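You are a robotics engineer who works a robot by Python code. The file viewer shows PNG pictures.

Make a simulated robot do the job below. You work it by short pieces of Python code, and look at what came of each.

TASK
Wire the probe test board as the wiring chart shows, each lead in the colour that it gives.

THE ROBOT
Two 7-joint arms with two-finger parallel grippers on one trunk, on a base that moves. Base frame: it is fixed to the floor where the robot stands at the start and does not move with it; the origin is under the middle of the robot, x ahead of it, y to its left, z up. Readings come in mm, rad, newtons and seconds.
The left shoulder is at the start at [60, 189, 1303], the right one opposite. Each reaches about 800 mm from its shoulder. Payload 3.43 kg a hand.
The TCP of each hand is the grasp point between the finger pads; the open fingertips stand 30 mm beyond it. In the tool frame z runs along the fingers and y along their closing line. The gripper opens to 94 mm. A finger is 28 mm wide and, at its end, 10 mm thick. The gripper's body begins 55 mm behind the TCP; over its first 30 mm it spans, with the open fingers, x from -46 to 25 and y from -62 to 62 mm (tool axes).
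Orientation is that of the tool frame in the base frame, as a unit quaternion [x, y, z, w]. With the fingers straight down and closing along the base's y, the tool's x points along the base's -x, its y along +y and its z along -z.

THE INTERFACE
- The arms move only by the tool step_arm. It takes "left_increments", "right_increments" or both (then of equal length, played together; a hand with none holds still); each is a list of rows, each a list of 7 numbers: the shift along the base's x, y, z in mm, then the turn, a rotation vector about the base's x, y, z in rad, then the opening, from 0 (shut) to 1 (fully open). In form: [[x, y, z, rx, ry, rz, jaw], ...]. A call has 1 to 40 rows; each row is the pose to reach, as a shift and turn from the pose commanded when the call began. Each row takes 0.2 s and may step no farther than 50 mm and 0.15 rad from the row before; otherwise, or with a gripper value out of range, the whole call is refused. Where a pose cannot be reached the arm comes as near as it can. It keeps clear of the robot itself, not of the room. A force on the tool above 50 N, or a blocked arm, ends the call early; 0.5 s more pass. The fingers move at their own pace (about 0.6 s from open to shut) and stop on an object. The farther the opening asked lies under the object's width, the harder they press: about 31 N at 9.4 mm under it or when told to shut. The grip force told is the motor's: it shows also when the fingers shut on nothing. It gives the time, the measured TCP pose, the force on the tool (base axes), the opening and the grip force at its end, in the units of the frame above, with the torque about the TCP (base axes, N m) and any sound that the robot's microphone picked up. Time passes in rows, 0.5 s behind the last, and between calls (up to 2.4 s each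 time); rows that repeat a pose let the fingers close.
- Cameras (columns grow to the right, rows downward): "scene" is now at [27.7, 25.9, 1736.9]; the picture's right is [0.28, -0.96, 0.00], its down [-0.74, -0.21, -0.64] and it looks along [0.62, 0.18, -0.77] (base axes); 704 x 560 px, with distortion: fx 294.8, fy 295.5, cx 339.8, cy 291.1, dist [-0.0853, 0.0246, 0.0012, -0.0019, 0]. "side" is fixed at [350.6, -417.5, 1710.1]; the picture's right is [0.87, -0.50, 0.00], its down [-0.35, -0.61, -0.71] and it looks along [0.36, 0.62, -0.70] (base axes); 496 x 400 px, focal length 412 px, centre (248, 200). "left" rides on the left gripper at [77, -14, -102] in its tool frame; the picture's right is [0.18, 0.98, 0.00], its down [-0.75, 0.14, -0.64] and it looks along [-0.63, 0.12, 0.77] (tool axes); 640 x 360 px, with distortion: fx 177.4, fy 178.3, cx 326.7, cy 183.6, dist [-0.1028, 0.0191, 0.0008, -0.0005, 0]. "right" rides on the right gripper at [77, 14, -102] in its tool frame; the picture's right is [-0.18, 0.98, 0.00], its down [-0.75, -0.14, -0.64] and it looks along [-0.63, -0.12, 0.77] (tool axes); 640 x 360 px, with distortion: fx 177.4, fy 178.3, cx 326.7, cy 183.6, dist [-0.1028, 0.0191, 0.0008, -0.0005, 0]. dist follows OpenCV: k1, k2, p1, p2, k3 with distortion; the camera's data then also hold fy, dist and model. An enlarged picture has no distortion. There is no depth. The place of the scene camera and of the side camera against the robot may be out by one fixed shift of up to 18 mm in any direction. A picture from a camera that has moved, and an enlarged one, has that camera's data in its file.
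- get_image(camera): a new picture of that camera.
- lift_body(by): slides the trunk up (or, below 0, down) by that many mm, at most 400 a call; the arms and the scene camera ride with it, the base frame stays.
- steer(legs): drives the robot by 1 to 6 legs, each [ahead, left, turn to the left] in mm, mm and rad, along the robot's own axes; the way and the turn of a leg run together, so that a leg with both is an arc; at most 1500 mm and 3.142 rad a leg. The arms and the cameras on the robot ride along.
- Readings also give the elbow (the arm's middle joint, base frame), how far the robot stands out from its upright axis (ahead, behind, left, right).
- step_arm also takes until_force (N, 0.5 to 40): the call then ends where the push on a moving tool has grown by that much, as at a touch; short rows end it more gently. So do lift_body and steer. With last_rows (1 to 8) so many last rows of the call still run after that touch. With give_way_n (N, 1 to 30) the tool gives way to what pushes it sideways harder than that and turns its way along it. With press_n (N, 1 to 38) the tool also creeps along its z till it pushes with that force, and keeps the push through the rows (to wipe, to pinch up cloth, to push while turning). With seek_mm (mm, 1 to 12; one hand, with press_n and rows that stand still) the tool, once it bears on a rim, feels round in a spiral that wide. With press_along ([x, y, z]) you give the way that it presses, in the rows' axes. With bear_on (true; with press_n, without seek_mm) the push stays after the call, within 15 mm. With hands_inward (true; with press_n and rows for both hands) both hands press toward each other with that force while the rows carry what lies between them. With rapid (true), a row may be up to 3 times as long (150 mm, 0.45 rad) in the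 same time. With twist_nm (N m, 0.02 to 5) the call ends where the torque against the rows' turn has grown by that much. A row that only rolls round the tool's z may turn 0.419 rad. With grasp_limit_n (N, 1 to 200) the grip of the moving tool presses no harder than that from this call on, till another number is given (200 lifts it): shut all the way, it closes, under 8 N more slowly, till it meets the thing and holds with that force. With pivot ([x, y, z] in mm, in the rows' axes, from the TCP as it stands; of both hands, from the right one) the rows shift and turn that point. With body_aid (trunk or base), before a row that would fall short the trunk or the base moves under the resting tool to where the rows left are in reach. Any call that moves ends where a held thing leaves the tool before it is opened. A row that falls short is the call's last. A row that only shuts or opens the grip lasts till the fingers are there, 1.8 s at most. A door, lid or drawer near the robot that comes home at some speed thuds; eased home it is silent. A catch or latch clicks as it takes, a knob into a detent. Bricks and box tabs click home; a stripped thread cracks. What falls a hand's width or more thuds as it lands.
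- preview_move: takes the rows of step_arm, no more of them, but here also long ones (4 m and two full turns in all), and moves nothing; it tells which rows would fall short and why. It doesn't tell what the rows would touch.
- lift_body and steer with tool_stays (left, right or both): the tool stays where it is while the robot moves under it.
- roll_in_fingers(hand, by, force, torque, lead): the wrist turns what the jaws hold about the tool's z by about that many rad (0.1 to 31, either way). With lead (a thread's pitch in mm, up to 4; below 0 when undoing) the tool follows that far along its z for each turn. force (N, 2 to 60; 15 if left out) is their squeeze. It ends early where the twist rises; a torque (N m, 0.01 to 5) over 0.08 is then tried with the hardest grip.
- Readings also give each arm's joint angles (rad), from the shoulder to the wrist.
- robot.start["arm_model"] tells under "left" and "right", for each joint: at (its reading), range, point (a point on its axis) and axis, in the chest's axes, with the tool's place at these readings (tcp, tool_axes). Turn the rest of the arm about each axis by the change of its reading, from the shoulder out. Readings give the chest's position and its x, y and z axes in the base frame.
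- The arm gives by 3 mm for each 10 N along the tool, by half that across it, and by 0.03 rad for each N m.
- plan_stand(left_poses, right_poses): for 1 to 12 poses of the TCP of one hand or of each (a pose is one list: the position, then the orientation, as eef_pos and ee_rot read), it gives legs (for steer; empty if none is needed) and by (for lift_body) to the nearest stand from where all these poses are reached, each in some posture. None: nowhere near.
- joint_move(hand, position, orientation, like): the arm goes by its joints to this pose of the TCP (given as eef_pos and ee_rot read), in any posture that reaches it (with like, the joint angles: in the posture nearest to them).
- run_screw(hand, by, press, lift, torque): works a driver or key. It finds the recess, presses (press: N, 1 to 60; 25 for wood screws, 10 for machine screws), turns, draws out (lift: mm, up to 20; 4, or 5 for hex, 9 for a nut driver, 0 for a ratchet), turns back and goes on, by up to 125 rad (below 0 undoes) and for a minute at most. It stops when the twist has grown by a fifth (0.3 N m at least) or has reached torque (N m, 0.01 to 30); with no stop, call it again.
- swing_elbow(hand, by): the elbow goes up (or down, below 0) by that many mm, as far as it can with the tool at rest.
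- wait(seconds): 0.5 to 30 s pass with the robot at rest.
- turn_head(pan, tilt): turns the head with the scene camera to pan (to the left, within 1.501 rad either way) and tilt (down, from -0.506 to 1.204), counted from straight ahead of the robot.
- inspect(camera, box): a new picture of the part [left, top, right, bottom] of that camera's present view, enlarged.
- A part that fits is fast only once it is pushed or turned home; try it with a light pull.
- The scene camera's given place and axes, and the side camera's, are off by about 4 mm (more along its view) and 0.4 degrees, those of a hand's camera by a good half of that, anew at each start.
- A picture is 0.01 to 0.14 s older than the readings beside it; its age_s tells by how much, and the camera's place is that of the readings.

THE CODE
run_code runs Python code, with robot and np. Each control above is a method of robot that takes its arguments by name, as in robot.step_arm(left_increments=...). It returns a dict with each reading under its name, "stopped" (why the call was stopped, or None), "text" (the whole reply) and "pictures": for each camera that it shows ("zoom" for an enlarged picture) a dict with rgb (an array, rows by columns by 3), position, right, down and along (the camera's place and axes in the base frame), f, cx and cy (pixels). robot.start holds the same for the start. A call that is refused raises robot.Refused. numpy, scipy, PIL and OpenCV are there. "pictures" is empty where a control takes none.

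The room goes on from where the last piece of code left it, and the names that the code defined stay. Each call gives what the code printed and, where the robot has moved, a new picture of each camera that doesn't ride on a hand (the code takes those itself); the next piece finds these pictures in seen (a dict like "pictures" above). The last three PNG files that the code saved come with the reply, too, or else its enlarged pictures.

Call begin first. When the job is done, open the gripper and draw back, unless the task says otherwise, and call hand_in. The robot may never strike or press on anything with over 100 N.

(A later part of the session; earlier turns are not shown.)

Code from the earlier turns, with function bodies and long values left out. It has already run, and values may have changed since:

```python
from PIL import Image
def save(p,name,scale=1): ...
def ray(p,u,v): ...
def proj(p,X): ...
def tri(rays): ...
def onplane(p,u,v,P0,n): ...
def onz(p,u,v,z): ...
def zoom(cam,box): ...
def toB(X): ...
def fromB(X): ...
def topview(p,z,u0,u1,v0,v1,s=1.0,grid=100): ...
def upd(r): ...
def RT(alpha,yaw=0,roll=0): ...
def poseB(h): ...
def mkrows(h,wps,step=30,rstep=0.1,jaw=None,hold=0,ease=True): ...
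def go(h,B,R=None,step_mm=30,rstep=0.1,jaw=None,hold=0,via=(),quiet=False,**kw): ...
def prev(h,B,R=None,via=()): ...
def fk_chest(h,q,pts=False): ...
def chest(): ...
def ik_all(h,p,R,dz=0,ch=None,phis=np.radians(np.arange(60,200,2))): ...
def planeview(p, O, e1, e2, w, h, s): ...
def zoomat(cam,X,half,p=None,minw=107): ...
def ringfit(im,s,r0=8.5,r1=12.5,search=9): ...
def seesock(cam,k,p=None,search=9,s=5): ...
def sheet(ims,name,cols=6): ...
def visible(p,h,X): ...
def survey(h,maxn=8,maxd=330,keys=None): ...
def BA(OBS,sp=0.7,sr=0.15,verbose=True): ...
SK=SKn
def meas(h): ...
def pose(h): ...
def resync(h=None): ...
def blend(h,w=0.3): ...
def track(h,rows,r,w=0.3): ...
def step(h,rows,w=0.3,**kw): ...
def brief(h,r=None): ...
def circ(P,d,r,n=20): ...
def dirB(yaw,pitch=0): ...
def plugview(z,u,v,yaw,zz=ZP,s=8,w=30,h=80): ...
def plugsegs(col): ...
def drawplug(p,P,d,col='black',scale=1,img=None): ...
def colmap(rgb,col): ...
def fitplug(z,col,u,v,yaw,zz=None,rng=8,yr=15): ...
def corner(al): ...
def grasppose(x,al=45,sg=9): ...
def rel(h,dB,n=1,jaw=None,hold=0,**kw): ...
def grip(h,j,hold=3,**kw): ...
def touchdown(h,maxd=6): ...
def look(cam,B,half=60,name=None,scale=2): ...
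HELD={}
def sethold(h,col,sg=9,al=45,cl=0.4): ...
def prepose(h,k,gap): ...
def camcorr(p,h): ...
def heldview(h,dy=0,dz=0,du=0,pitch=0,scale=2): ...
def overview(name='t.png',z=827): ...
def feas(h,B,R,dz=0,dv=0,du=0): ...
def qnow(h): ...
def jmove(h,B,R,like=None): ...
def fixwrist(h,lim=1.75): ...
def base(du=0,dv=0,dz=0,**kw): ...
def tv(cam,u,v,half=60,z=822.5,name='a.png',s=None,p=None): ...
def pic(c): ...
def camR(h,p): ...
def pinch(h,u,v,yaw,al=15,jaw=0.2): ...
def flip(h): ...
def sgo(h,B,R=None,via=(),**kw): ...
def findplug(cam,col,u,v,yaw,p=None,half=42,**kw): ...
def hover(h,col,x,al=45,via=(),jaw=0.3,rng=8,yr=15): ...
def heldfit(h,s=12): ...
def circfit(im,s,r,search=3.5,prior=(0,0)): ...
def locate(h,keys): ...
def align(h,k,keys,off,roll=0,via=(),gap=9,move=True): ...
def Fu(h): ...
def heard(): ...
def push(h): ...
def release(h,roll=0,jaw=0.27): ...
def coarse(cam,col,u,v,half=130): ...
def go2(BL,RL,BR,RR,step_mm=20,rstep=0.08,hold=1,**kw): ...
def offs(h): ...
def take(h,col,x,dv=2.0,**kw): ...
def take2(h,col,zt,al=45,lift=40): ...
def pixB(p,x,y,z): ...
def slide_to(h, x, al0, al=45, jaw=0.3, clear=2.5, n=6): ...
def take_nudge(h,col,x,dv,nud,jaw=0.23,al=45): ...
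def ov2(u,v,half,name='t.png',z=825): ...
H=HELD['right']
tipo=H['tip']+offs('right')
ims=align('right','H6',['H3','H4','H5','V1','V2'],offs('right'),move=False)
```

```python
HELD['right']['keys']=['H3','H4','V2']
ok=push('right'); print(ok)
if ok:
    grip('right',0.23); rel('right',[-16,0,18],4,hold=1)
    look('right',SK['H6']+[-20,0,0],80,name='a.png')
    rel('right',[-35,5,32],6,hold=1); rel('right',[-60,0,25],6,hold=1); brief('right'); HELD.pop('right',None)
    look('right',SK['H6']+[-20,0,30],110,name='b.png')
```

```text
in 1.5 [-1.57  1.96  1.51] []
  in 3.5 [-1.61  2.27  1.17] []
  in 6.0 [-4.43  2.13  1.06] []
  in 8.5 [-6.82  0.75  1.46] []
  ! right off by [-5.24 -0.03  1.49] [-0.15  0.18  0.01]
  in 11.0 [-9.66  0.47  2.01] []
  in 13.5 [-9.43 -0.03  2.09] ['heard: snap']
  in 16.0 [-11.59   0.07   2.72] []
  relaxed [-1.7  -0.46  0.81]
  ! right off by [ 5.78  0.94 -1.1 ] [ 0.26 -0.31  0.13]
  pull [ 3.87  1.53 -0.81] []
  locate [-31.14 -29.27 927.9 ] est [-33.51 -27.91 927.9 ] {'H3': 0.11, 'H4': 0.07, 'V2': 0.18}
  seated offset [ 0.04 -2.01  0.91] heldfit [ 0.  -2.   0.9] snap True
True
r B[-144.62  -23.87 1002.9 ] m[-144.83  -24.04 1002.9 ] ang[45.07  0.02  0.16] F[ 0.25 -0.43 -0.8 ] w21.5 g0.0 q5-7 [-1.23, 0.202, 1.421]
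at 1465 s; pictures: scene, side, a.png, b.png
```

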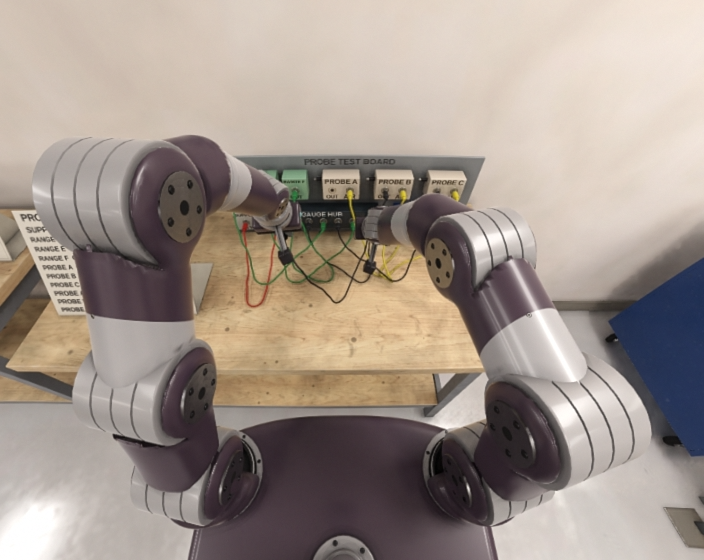

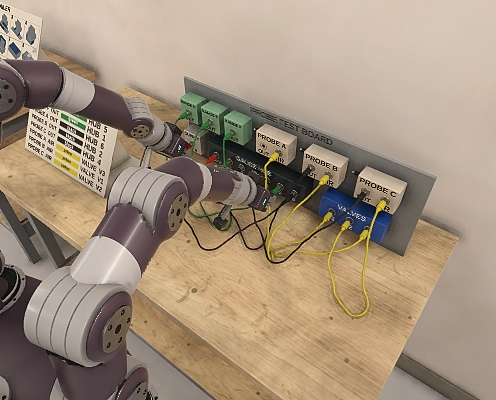

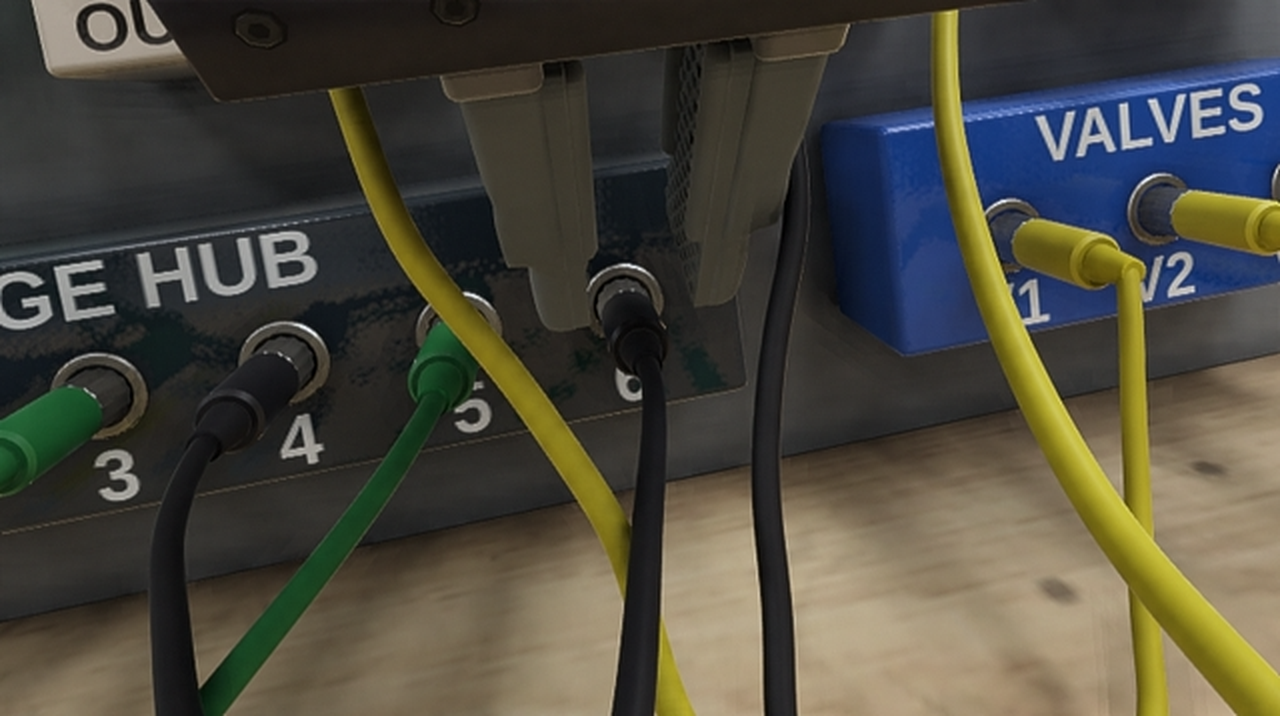

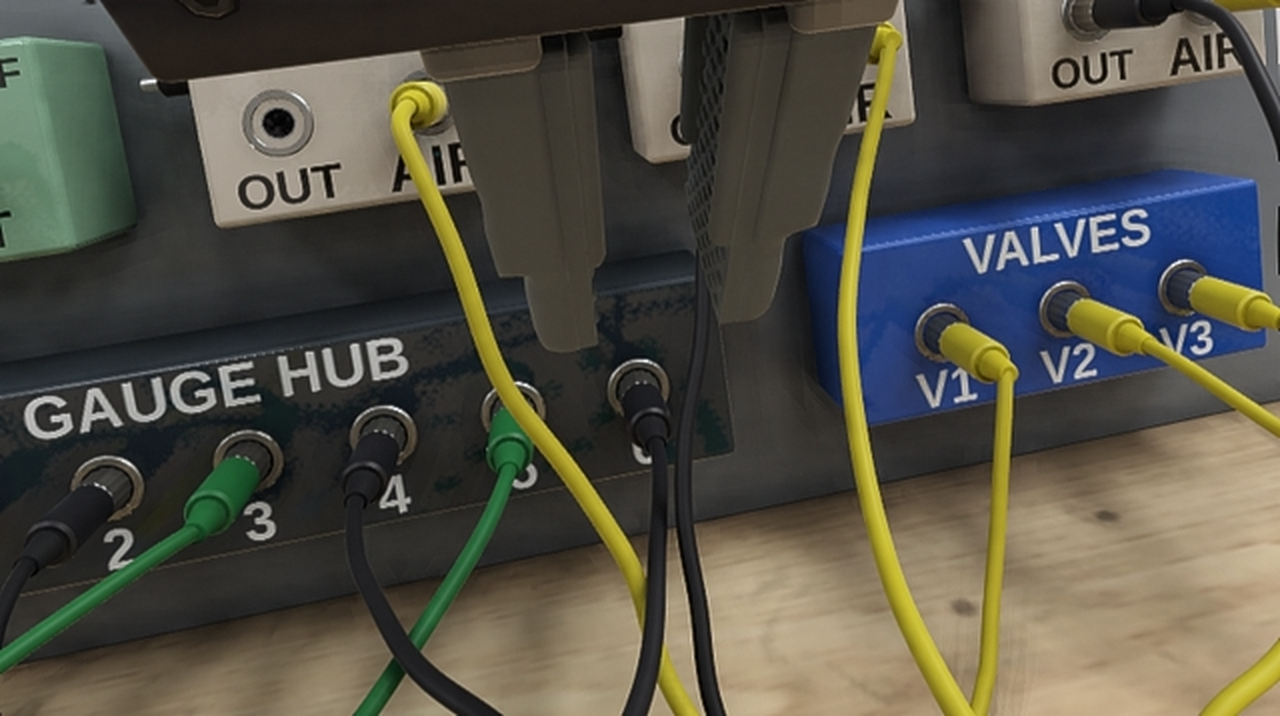

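```python
sgo('right',[-280,-180,1100],RT(25,0),via=[([-200,-50,1060],RT(35,0))])
sgo('left',[-120,85,1054],RT(41,0),step_mm=15,hold=2)
v=heldfit('left')[1]
ims=align('left','Ao',['F','E','Aa','Bo','H3','H5'],offs('left'))
sheet(list(ims)+[v],'a.png',cols=4)
look('left',SK['Ao']+[-20,0,0],60,name='b.png')
brief('left'); print(prev('left',toB(pose('left')[0])+[30,0,0],RT(45))[:200])
```

```text
r B[-279.33 -180.16 1099.97] m[-277.78 -180.53 1099.9 ] ang[25.03 -0.02  0.02] F[-1.19  1.04 -1.  ] w21.5 g0.1 q5-7 [0.12, 0.504, -0.23]
l B[-119.72   84.52 1054.45] m[-119.08   83.39 1055.5 ] ang[41.   -0.1  -0.06] F[ 0.38 -0.46 -0.32] w13.2 g30.8 q5-7 [-0.747, 0.332, 0.988]
  heldfit dv -0.75 dz 0.85 sc 4.8
l B[ -48.45   77.99 1043.6 ] m[ -48.39   78.41 1043.7 ] ang[45.02 -0.06 -0.01] F[-0.03  0.43 -0.34] w13.2 g30.4 q5-7 [-0.67, 0.367, 0.867]
  locate [ -49.83   75.78 1042.44] est [ -48.45   77.99 1043.6 ] {'F': 0.13, 'E': 0.2, 'Aa': 0.2, 'Bo': 0.17, 'H3': 0.18, 'H5': 0.27}
  err [1.34 2.15 1.09] ang [-0.03  0.05  0.17]
  drop H3 0.7
  locate [ -49.22   76.98 1043.82] est [ -48.62   79.8  1044.3 ] {'F': 0.18, 'E': 0.27, 'Aa': 0.11, 'Bo': 0.14, 'H5': 0.23}
  err [ 0.73  0.82 -0.29] ang [-0.08  0.04  0.02]
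  drop H3 0.69
  locate [ -49.25   78.07 1043.59] est [ -48.86   80.38 1044.31] {'F': 0.22, 'E': 0.38, 'Aa': 0.21, 'Bo': 0.06, 'H5': 0.28}
  err [ 0.76 -0.21 -0.06] ang [-0.03  0.04  0.08]
l B[ -48.86   80.38 1044.31] m[ -49.43   79.82 1045.  ] ang[45.05 -0.13 -0.02] F[ 0.23 -0.03 -0.23] w13.2 g30.8 q5-7 [-0.661, 0.365, 0.855]
every row is in reach
at 1474 s; pictures: scene, side, a.png, b.png
```

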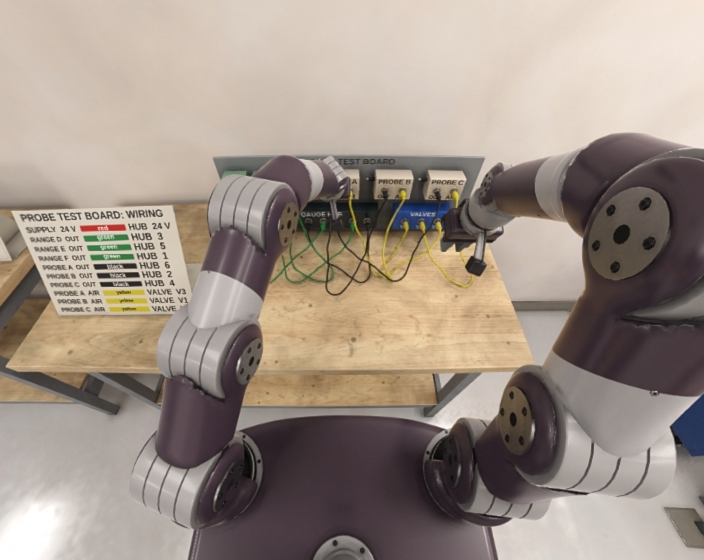

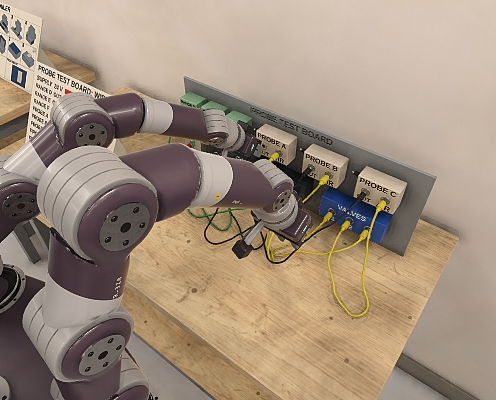

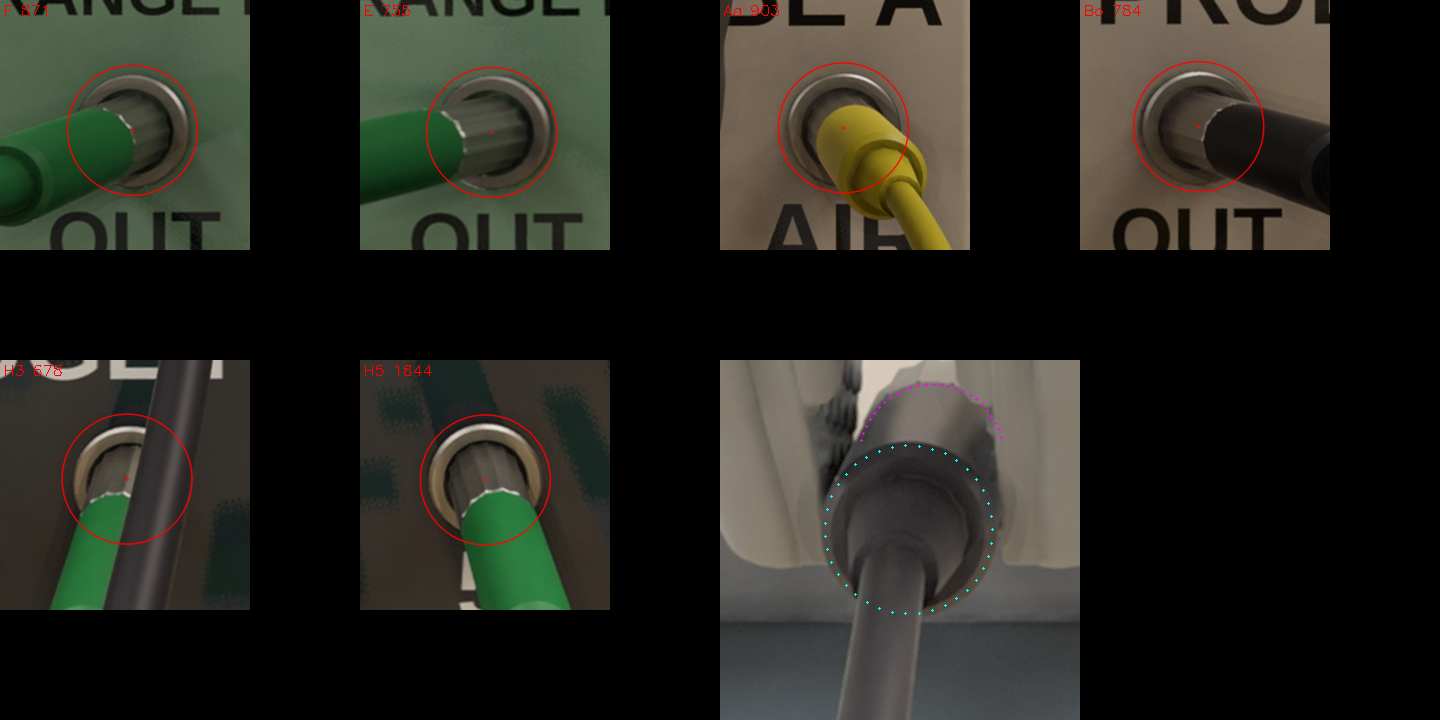

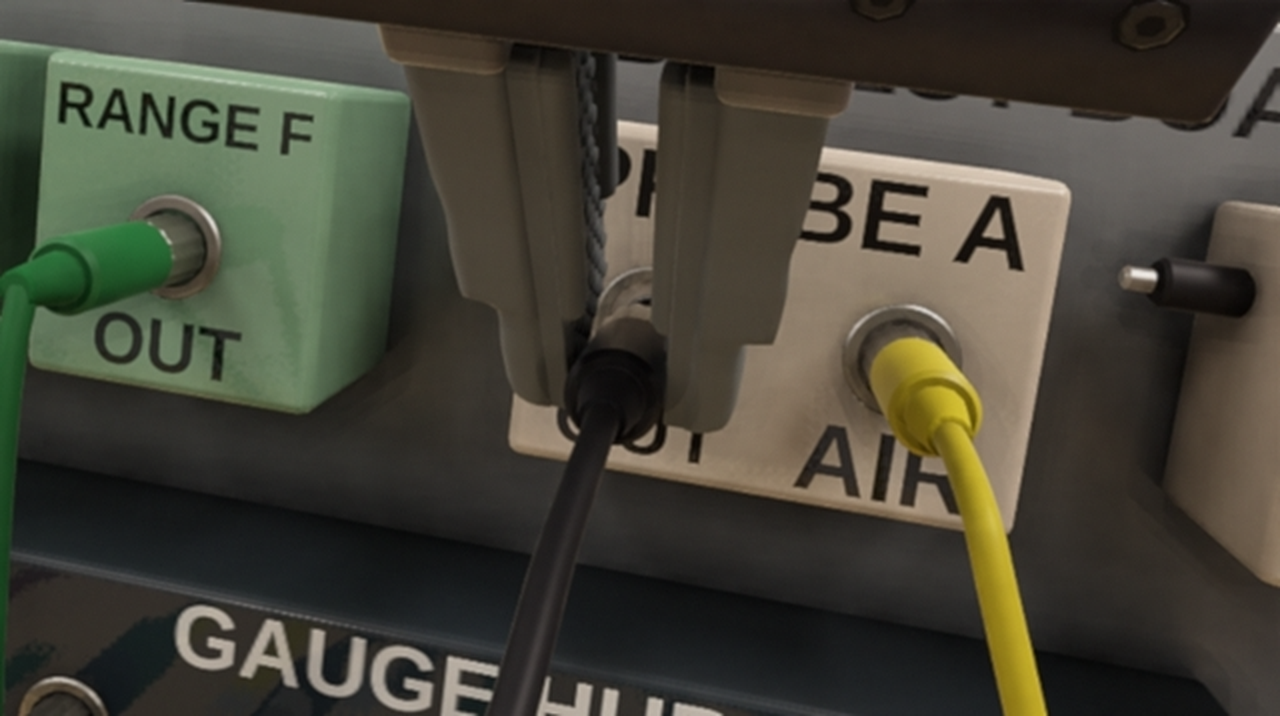

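```python
ok=push('left'); print(ok)
if ok:
    release('left')
    sgo('left',[-380,280,1120],RT(20,0),via=[([-220,100,1125],RT(33,0))])
    sgo('right',[-380,-260,1120],RT(20,0))
    look('scene',[-60,40,930],340,name='a.png')
    look('side',[-60,40,930],330,name='b.png')
```

```text
in 1.5 [-1.02 -0.5  -0.84] []
  in 3.5 [-2.46 -0.76 -1.01] []
  in 6.0 [-4.09 -1.69 -0.65] []
  in 8.5 [-7.32 -0.39  0.08] []
  ! left off by [-5.28 -0.51  0.49] [-0.01  0.5  -0.12]
  in 11.0 [-11.21  -2.42  -0.15] []
  in 13.5 [-8.57 -1.97 -0.35] ['heard: snap']
  in 16.0 [-12.66  -2.39  -1.78] []
  relaxed [ 1.3  -2.9  -2.44]
  ! left off by [ 7.51  0.85 -1.7 ] [-0.16 -0.71 -0.26]
  pull [ 6.69 -2.98 -2.16] []
  locate [ -29.14   78.09 1043.4 ] est [ -28.15   80.73 1043.3 ] {'F': 0.22, 'E': 0.34, 'Aa': 0.13, 'Bo': 0.24, 'H3': 0.11, 'H5': 0.37}
  seated offset [-1.75 -0.82  1.11] heldfit [ 0.   -0.75  0.85] snap True
True
l B[-102.6    80.5  1115.51] m[-103.57   80.32 1116.5 ] ang[44.91 -0.07 -0.1 ] F[0.38 0.39 0.4 ] w25.2 g0.1 q5-7 [-0.644, 0.419, 0.86]
l B[-380.62  280.17 1119.61] m[-382.08  280.58 1118.7 ] ang[20.07  0.03  0.02] F[-0.32  0.02 -0.5 ] w25.2 g0.0 q5-7 [0.086, 0.644, -0.216]
r B[-379.89 -260.08 1119.97] m[-379.63 -260.28 1119.9 ] ang[20.   -0.   -0.11] F[ 0.07 -0.35 -0.4 ] w21.5 g0.2 q5-7 [0.244, 0.7, -0.654]
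at 1496 s; pictures: scene, side, a.png, b.png
```

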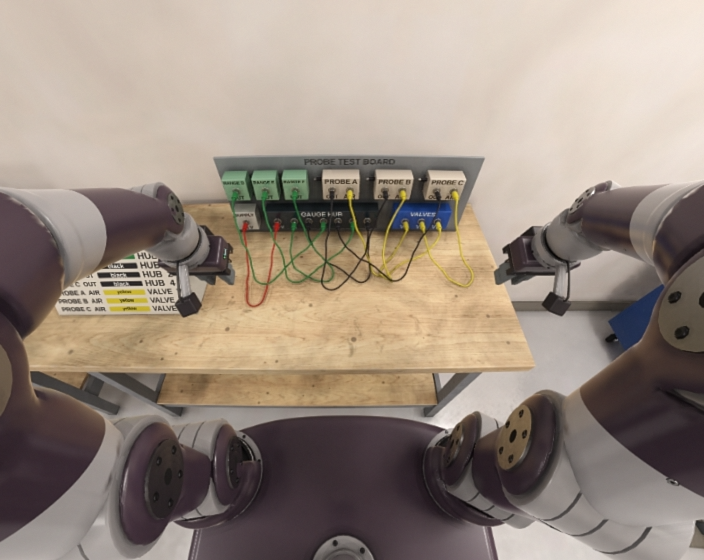

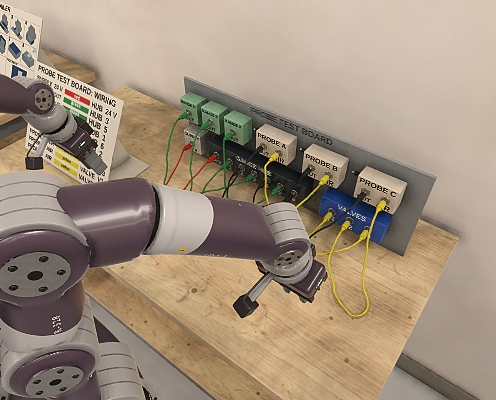

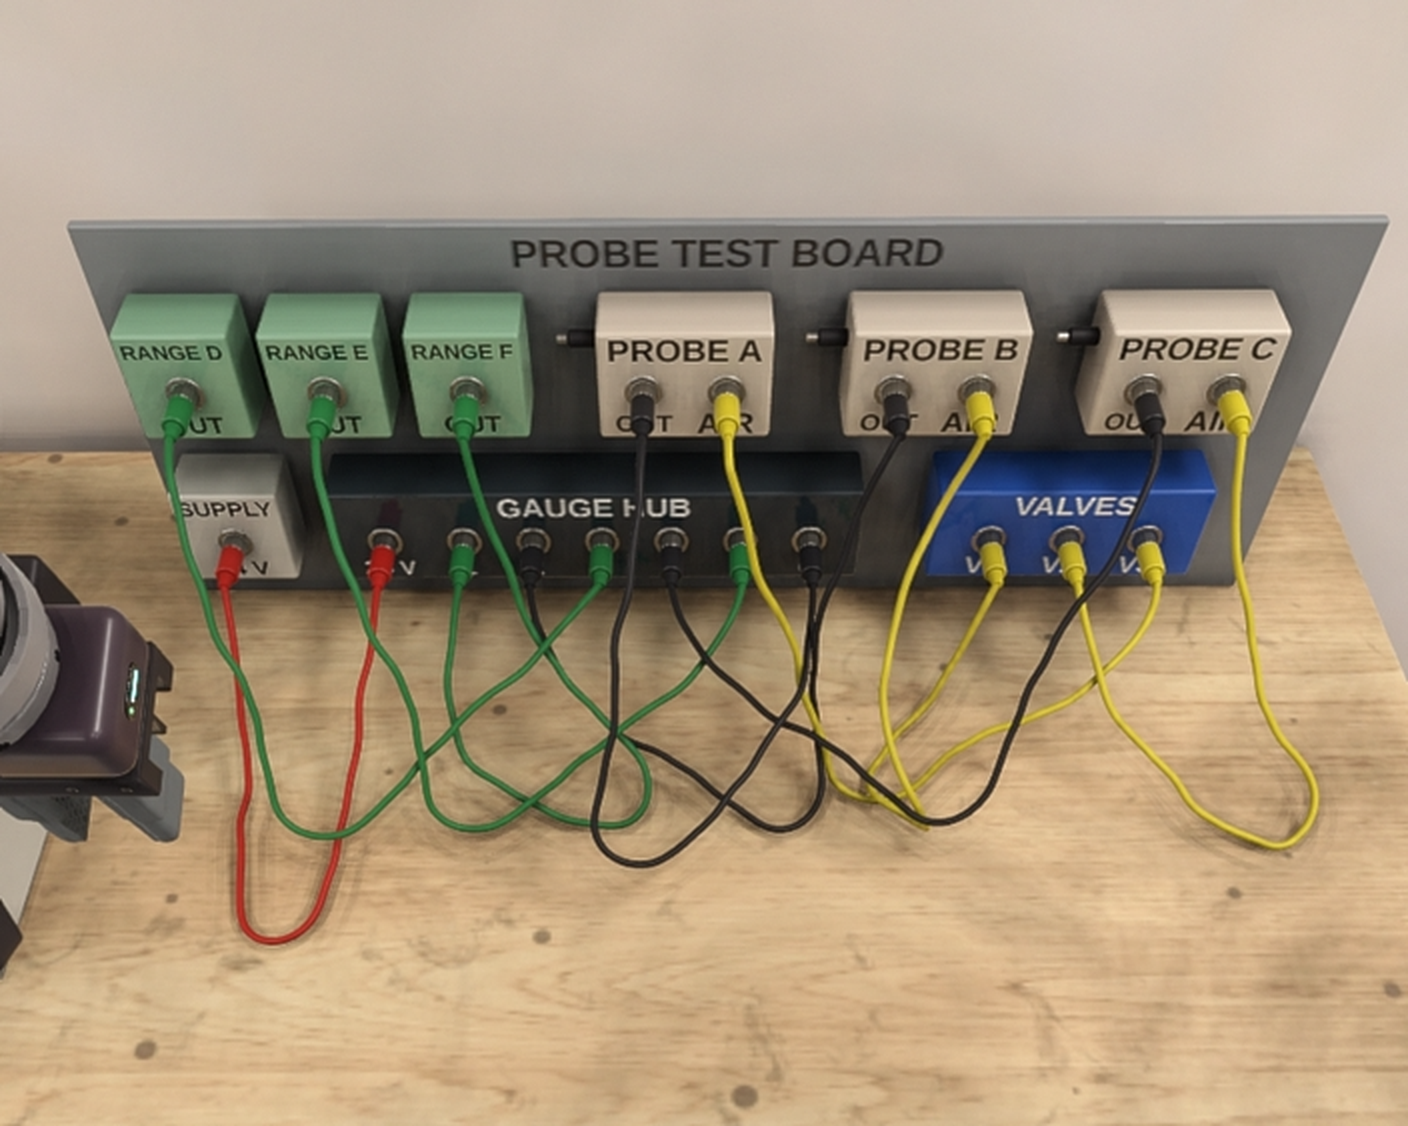

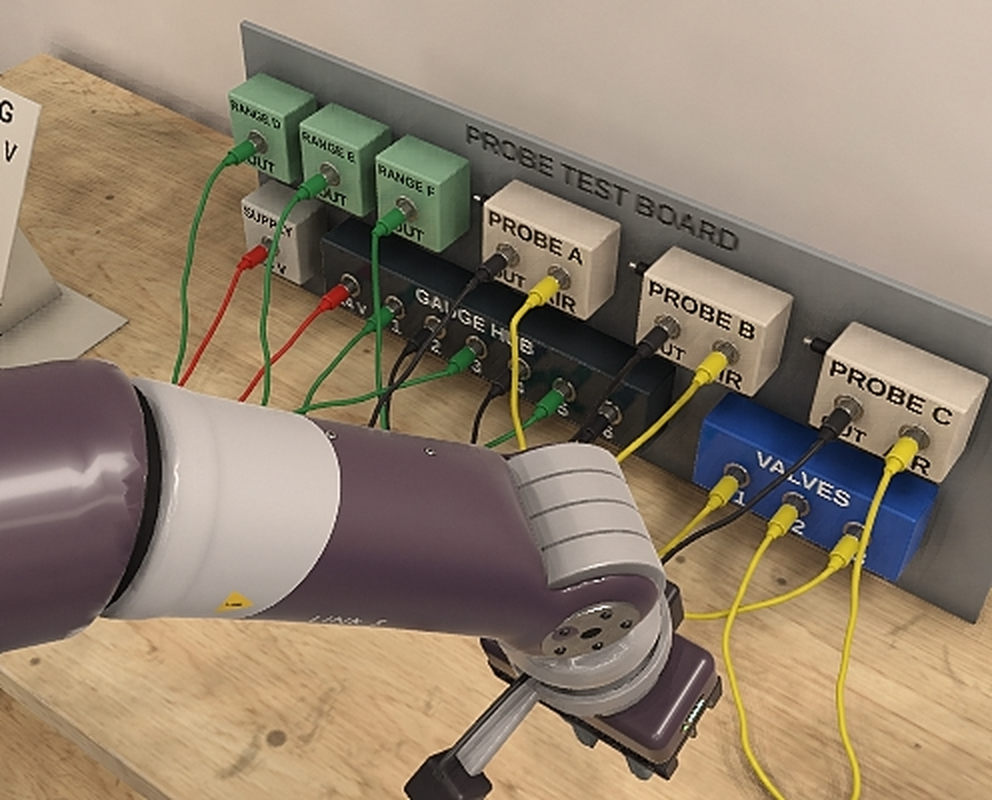

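```python
grip('left',1.0,2); grip('right',1.0,2)
base(du=-220)
robot.wait(seconds=3)
ims=[]
order=['D','E','F','Ao','Aa','Bo','Ba','Co','Ca','S','H24','H1','H2','H3','H4','H5','H6','V1','V2','V3']
from PIL import ImageDraw
for k in order:
    z=zoomat('side',fromB(SK[k]+[-18,0,0]),30,minw=83)
    c=proj(z,fromB([SK[k]+[-16,0,0]]))[0]
    a,b=proj(z,fromB([SK[k],SK[k]+[0,0,1]])); 
    s=z['f']/np.linalg.norm(fromB(SK[k])-z['position']); h=int(42*s)
    im=Image.fromarray(z['rgb']).crop((int(c[0]-h),int(c[1]-h),int(c[0]+h),int(c[1]+h))).resize((300,300),Image.LANCZOS)
    ImageDraw.Draw(im).text((4,4),k,fill=(255,0,0)); ims.append(np.array(im))
sheet(ims,'a.png',cols=5)
look('side',[-80,30,920],400,name='b.png',scale=3)
zoomat('scene',fromB([-220,660,950]),260,minw=118)
look('scene',[-220,660,950],230,name='c.png',scale=1.5)
```

```text
steer None
base [-964.68   51.31 1113.4 ] 0.397
l B[-598.39  279.85 1120.6 ] m[-598.39  279.85 1120.6 ] ang[20.14  0.    0.33] F[ 0.01  0.08 -0.02] w93.7 g0.1 q5-7 [0.08, 0.648, -0.213]
r B[-598.01 -262.1  1118.9 ] m[-598.01 -262.1  1118.9 ] ang[19.79  0.   -0.31] F[ 0.31 -0.02  0.06] w93.8 g0.1 q5-7 [0.241, 0.702, -0.648]
at 1505 s; pictures: scene, side, a.png, b.png, c.png
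```

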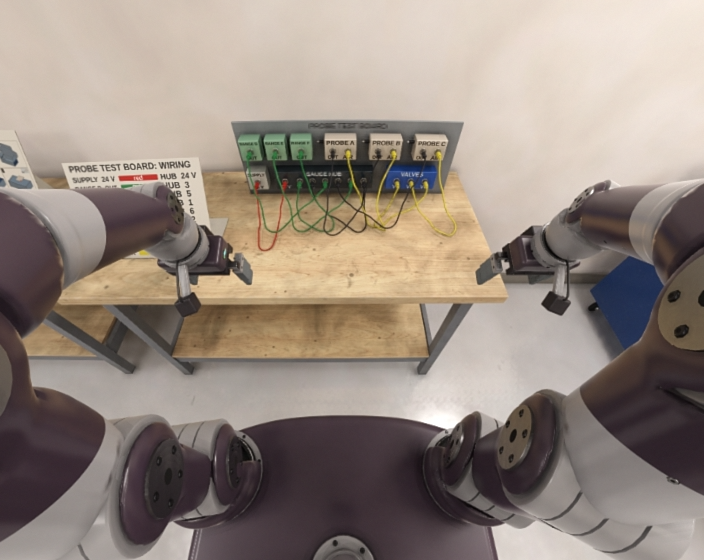

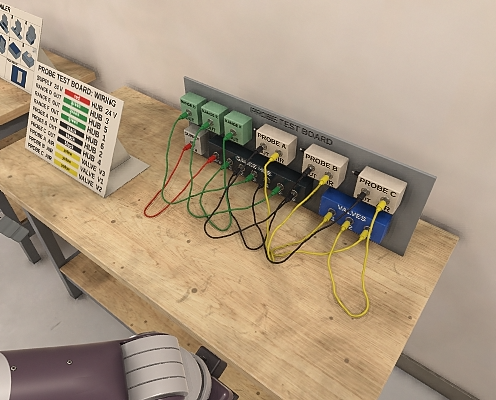

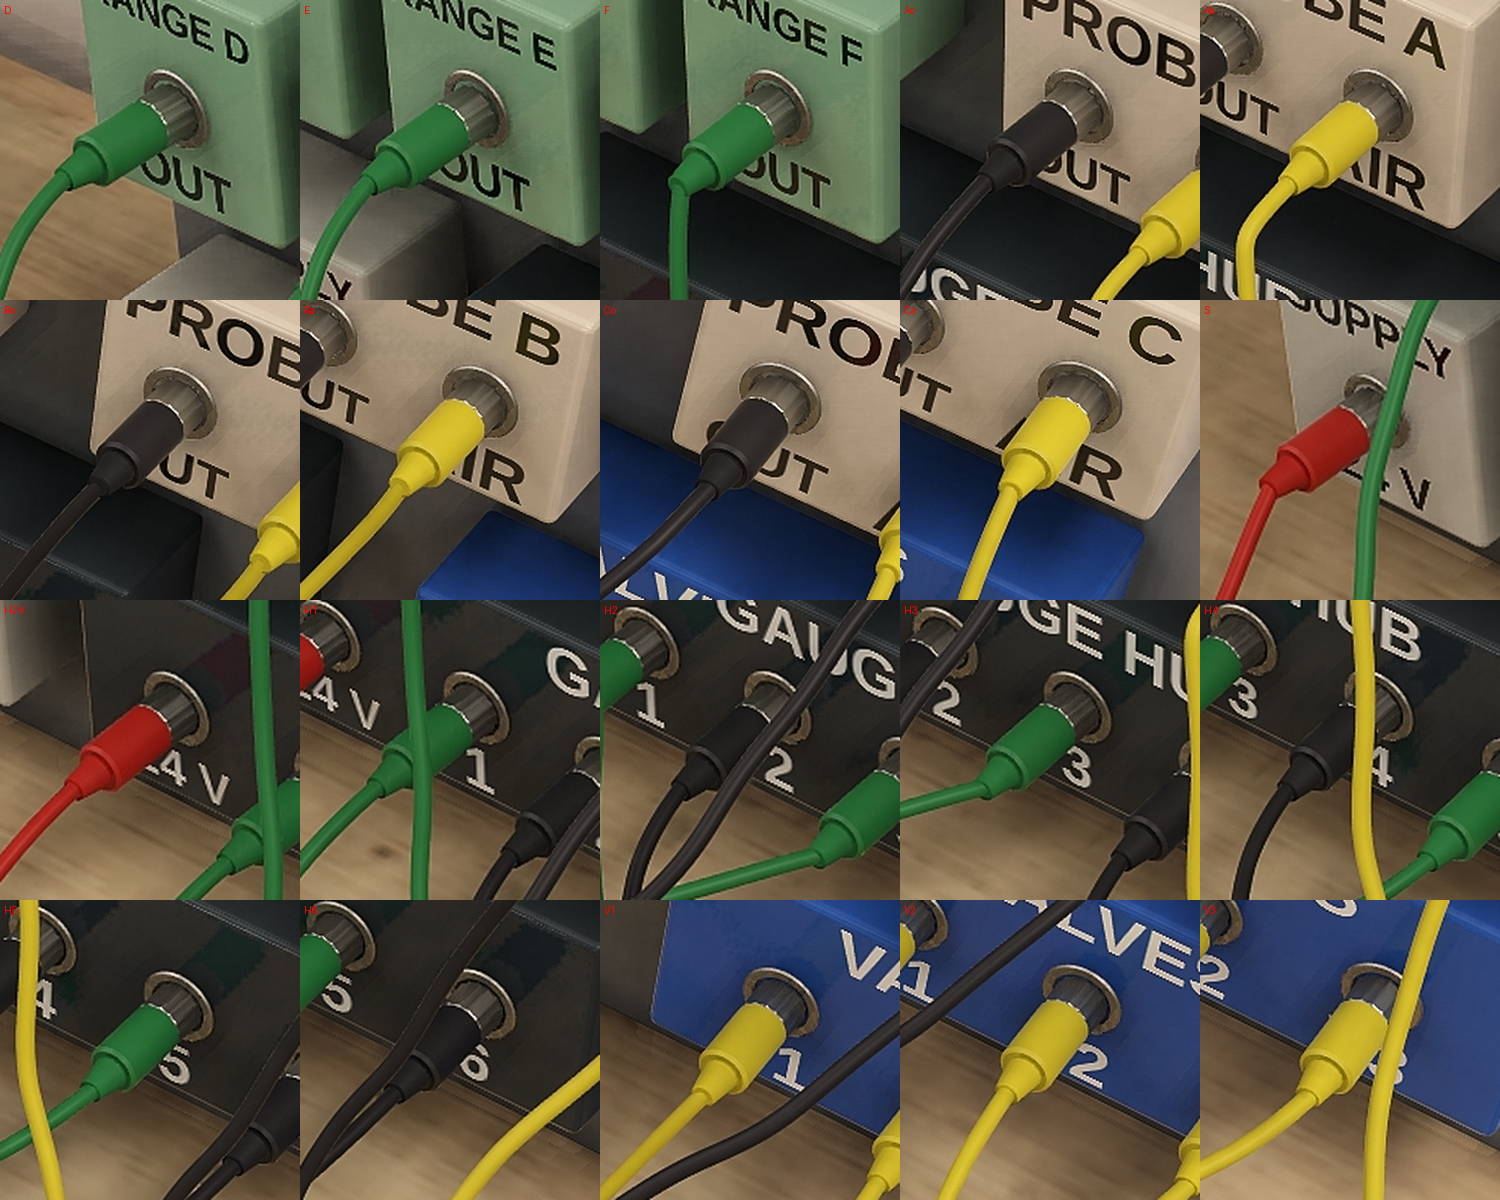

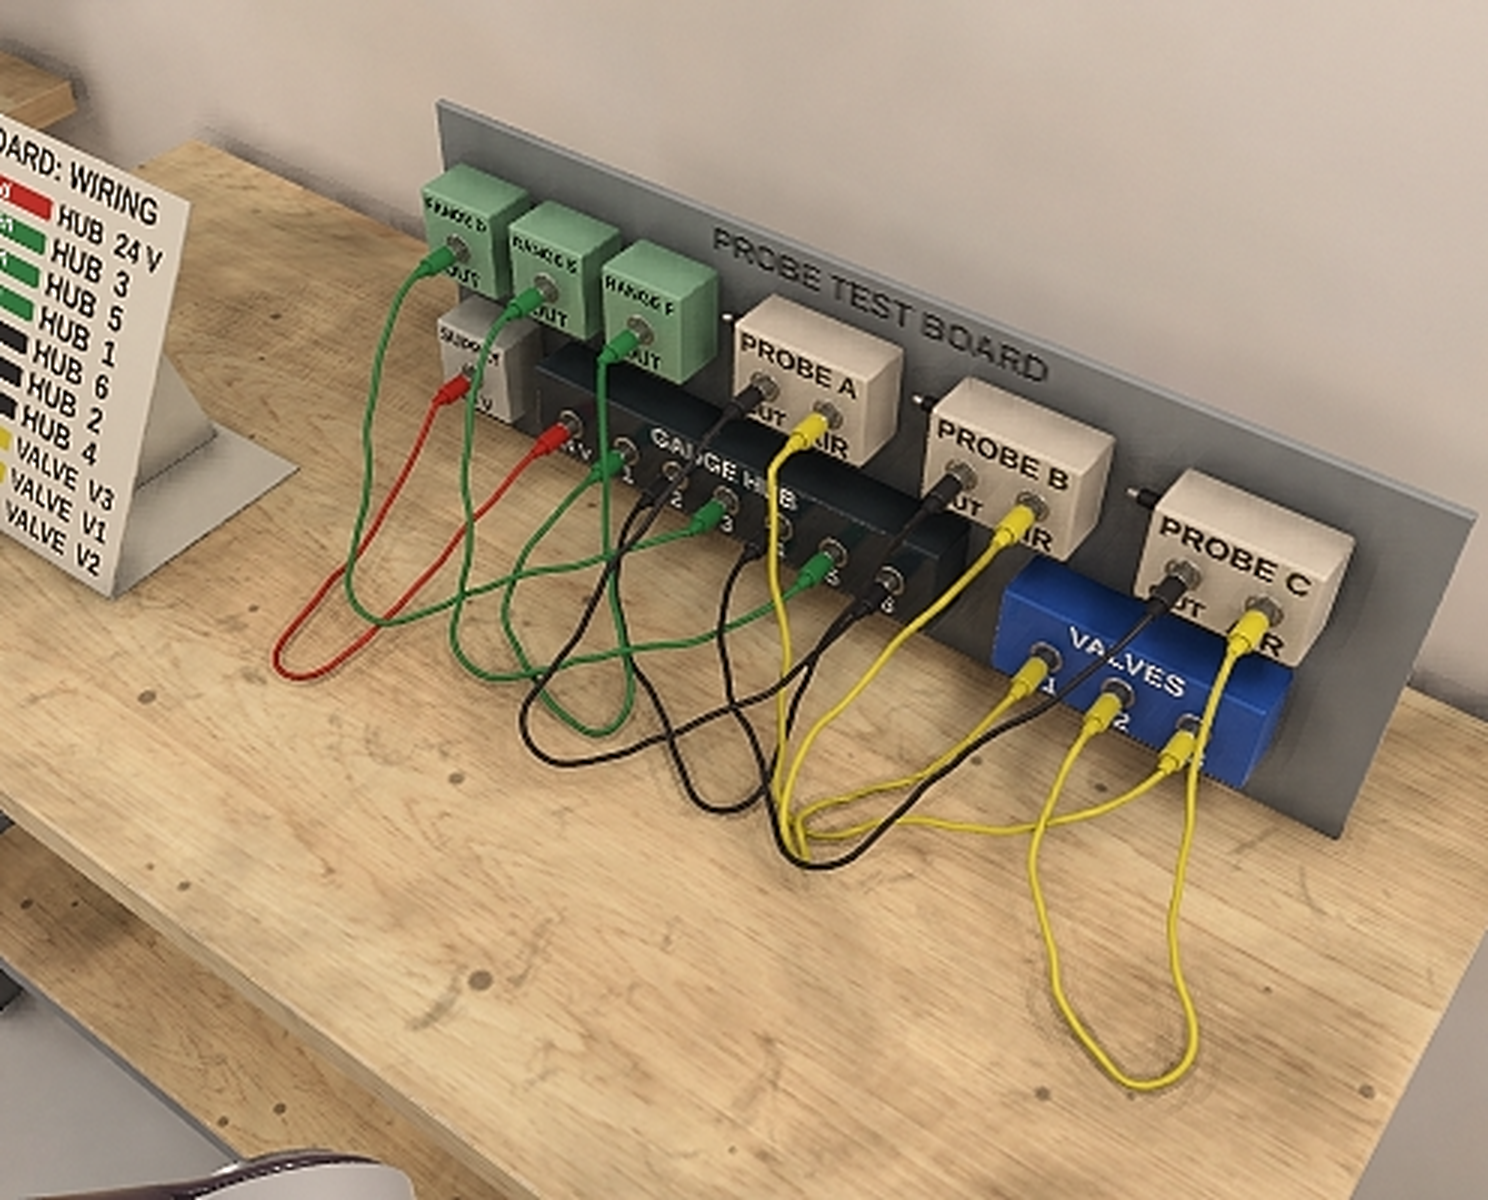

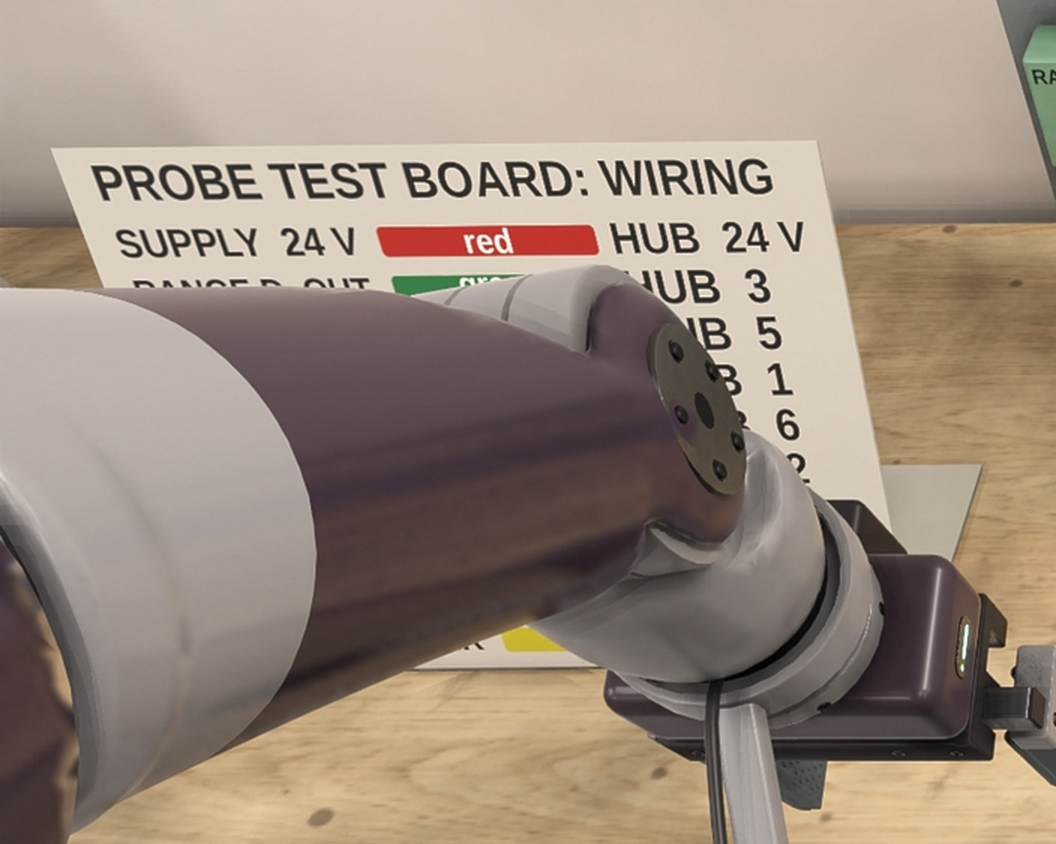

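Request:
hand_in()

```text
Handed in.
```

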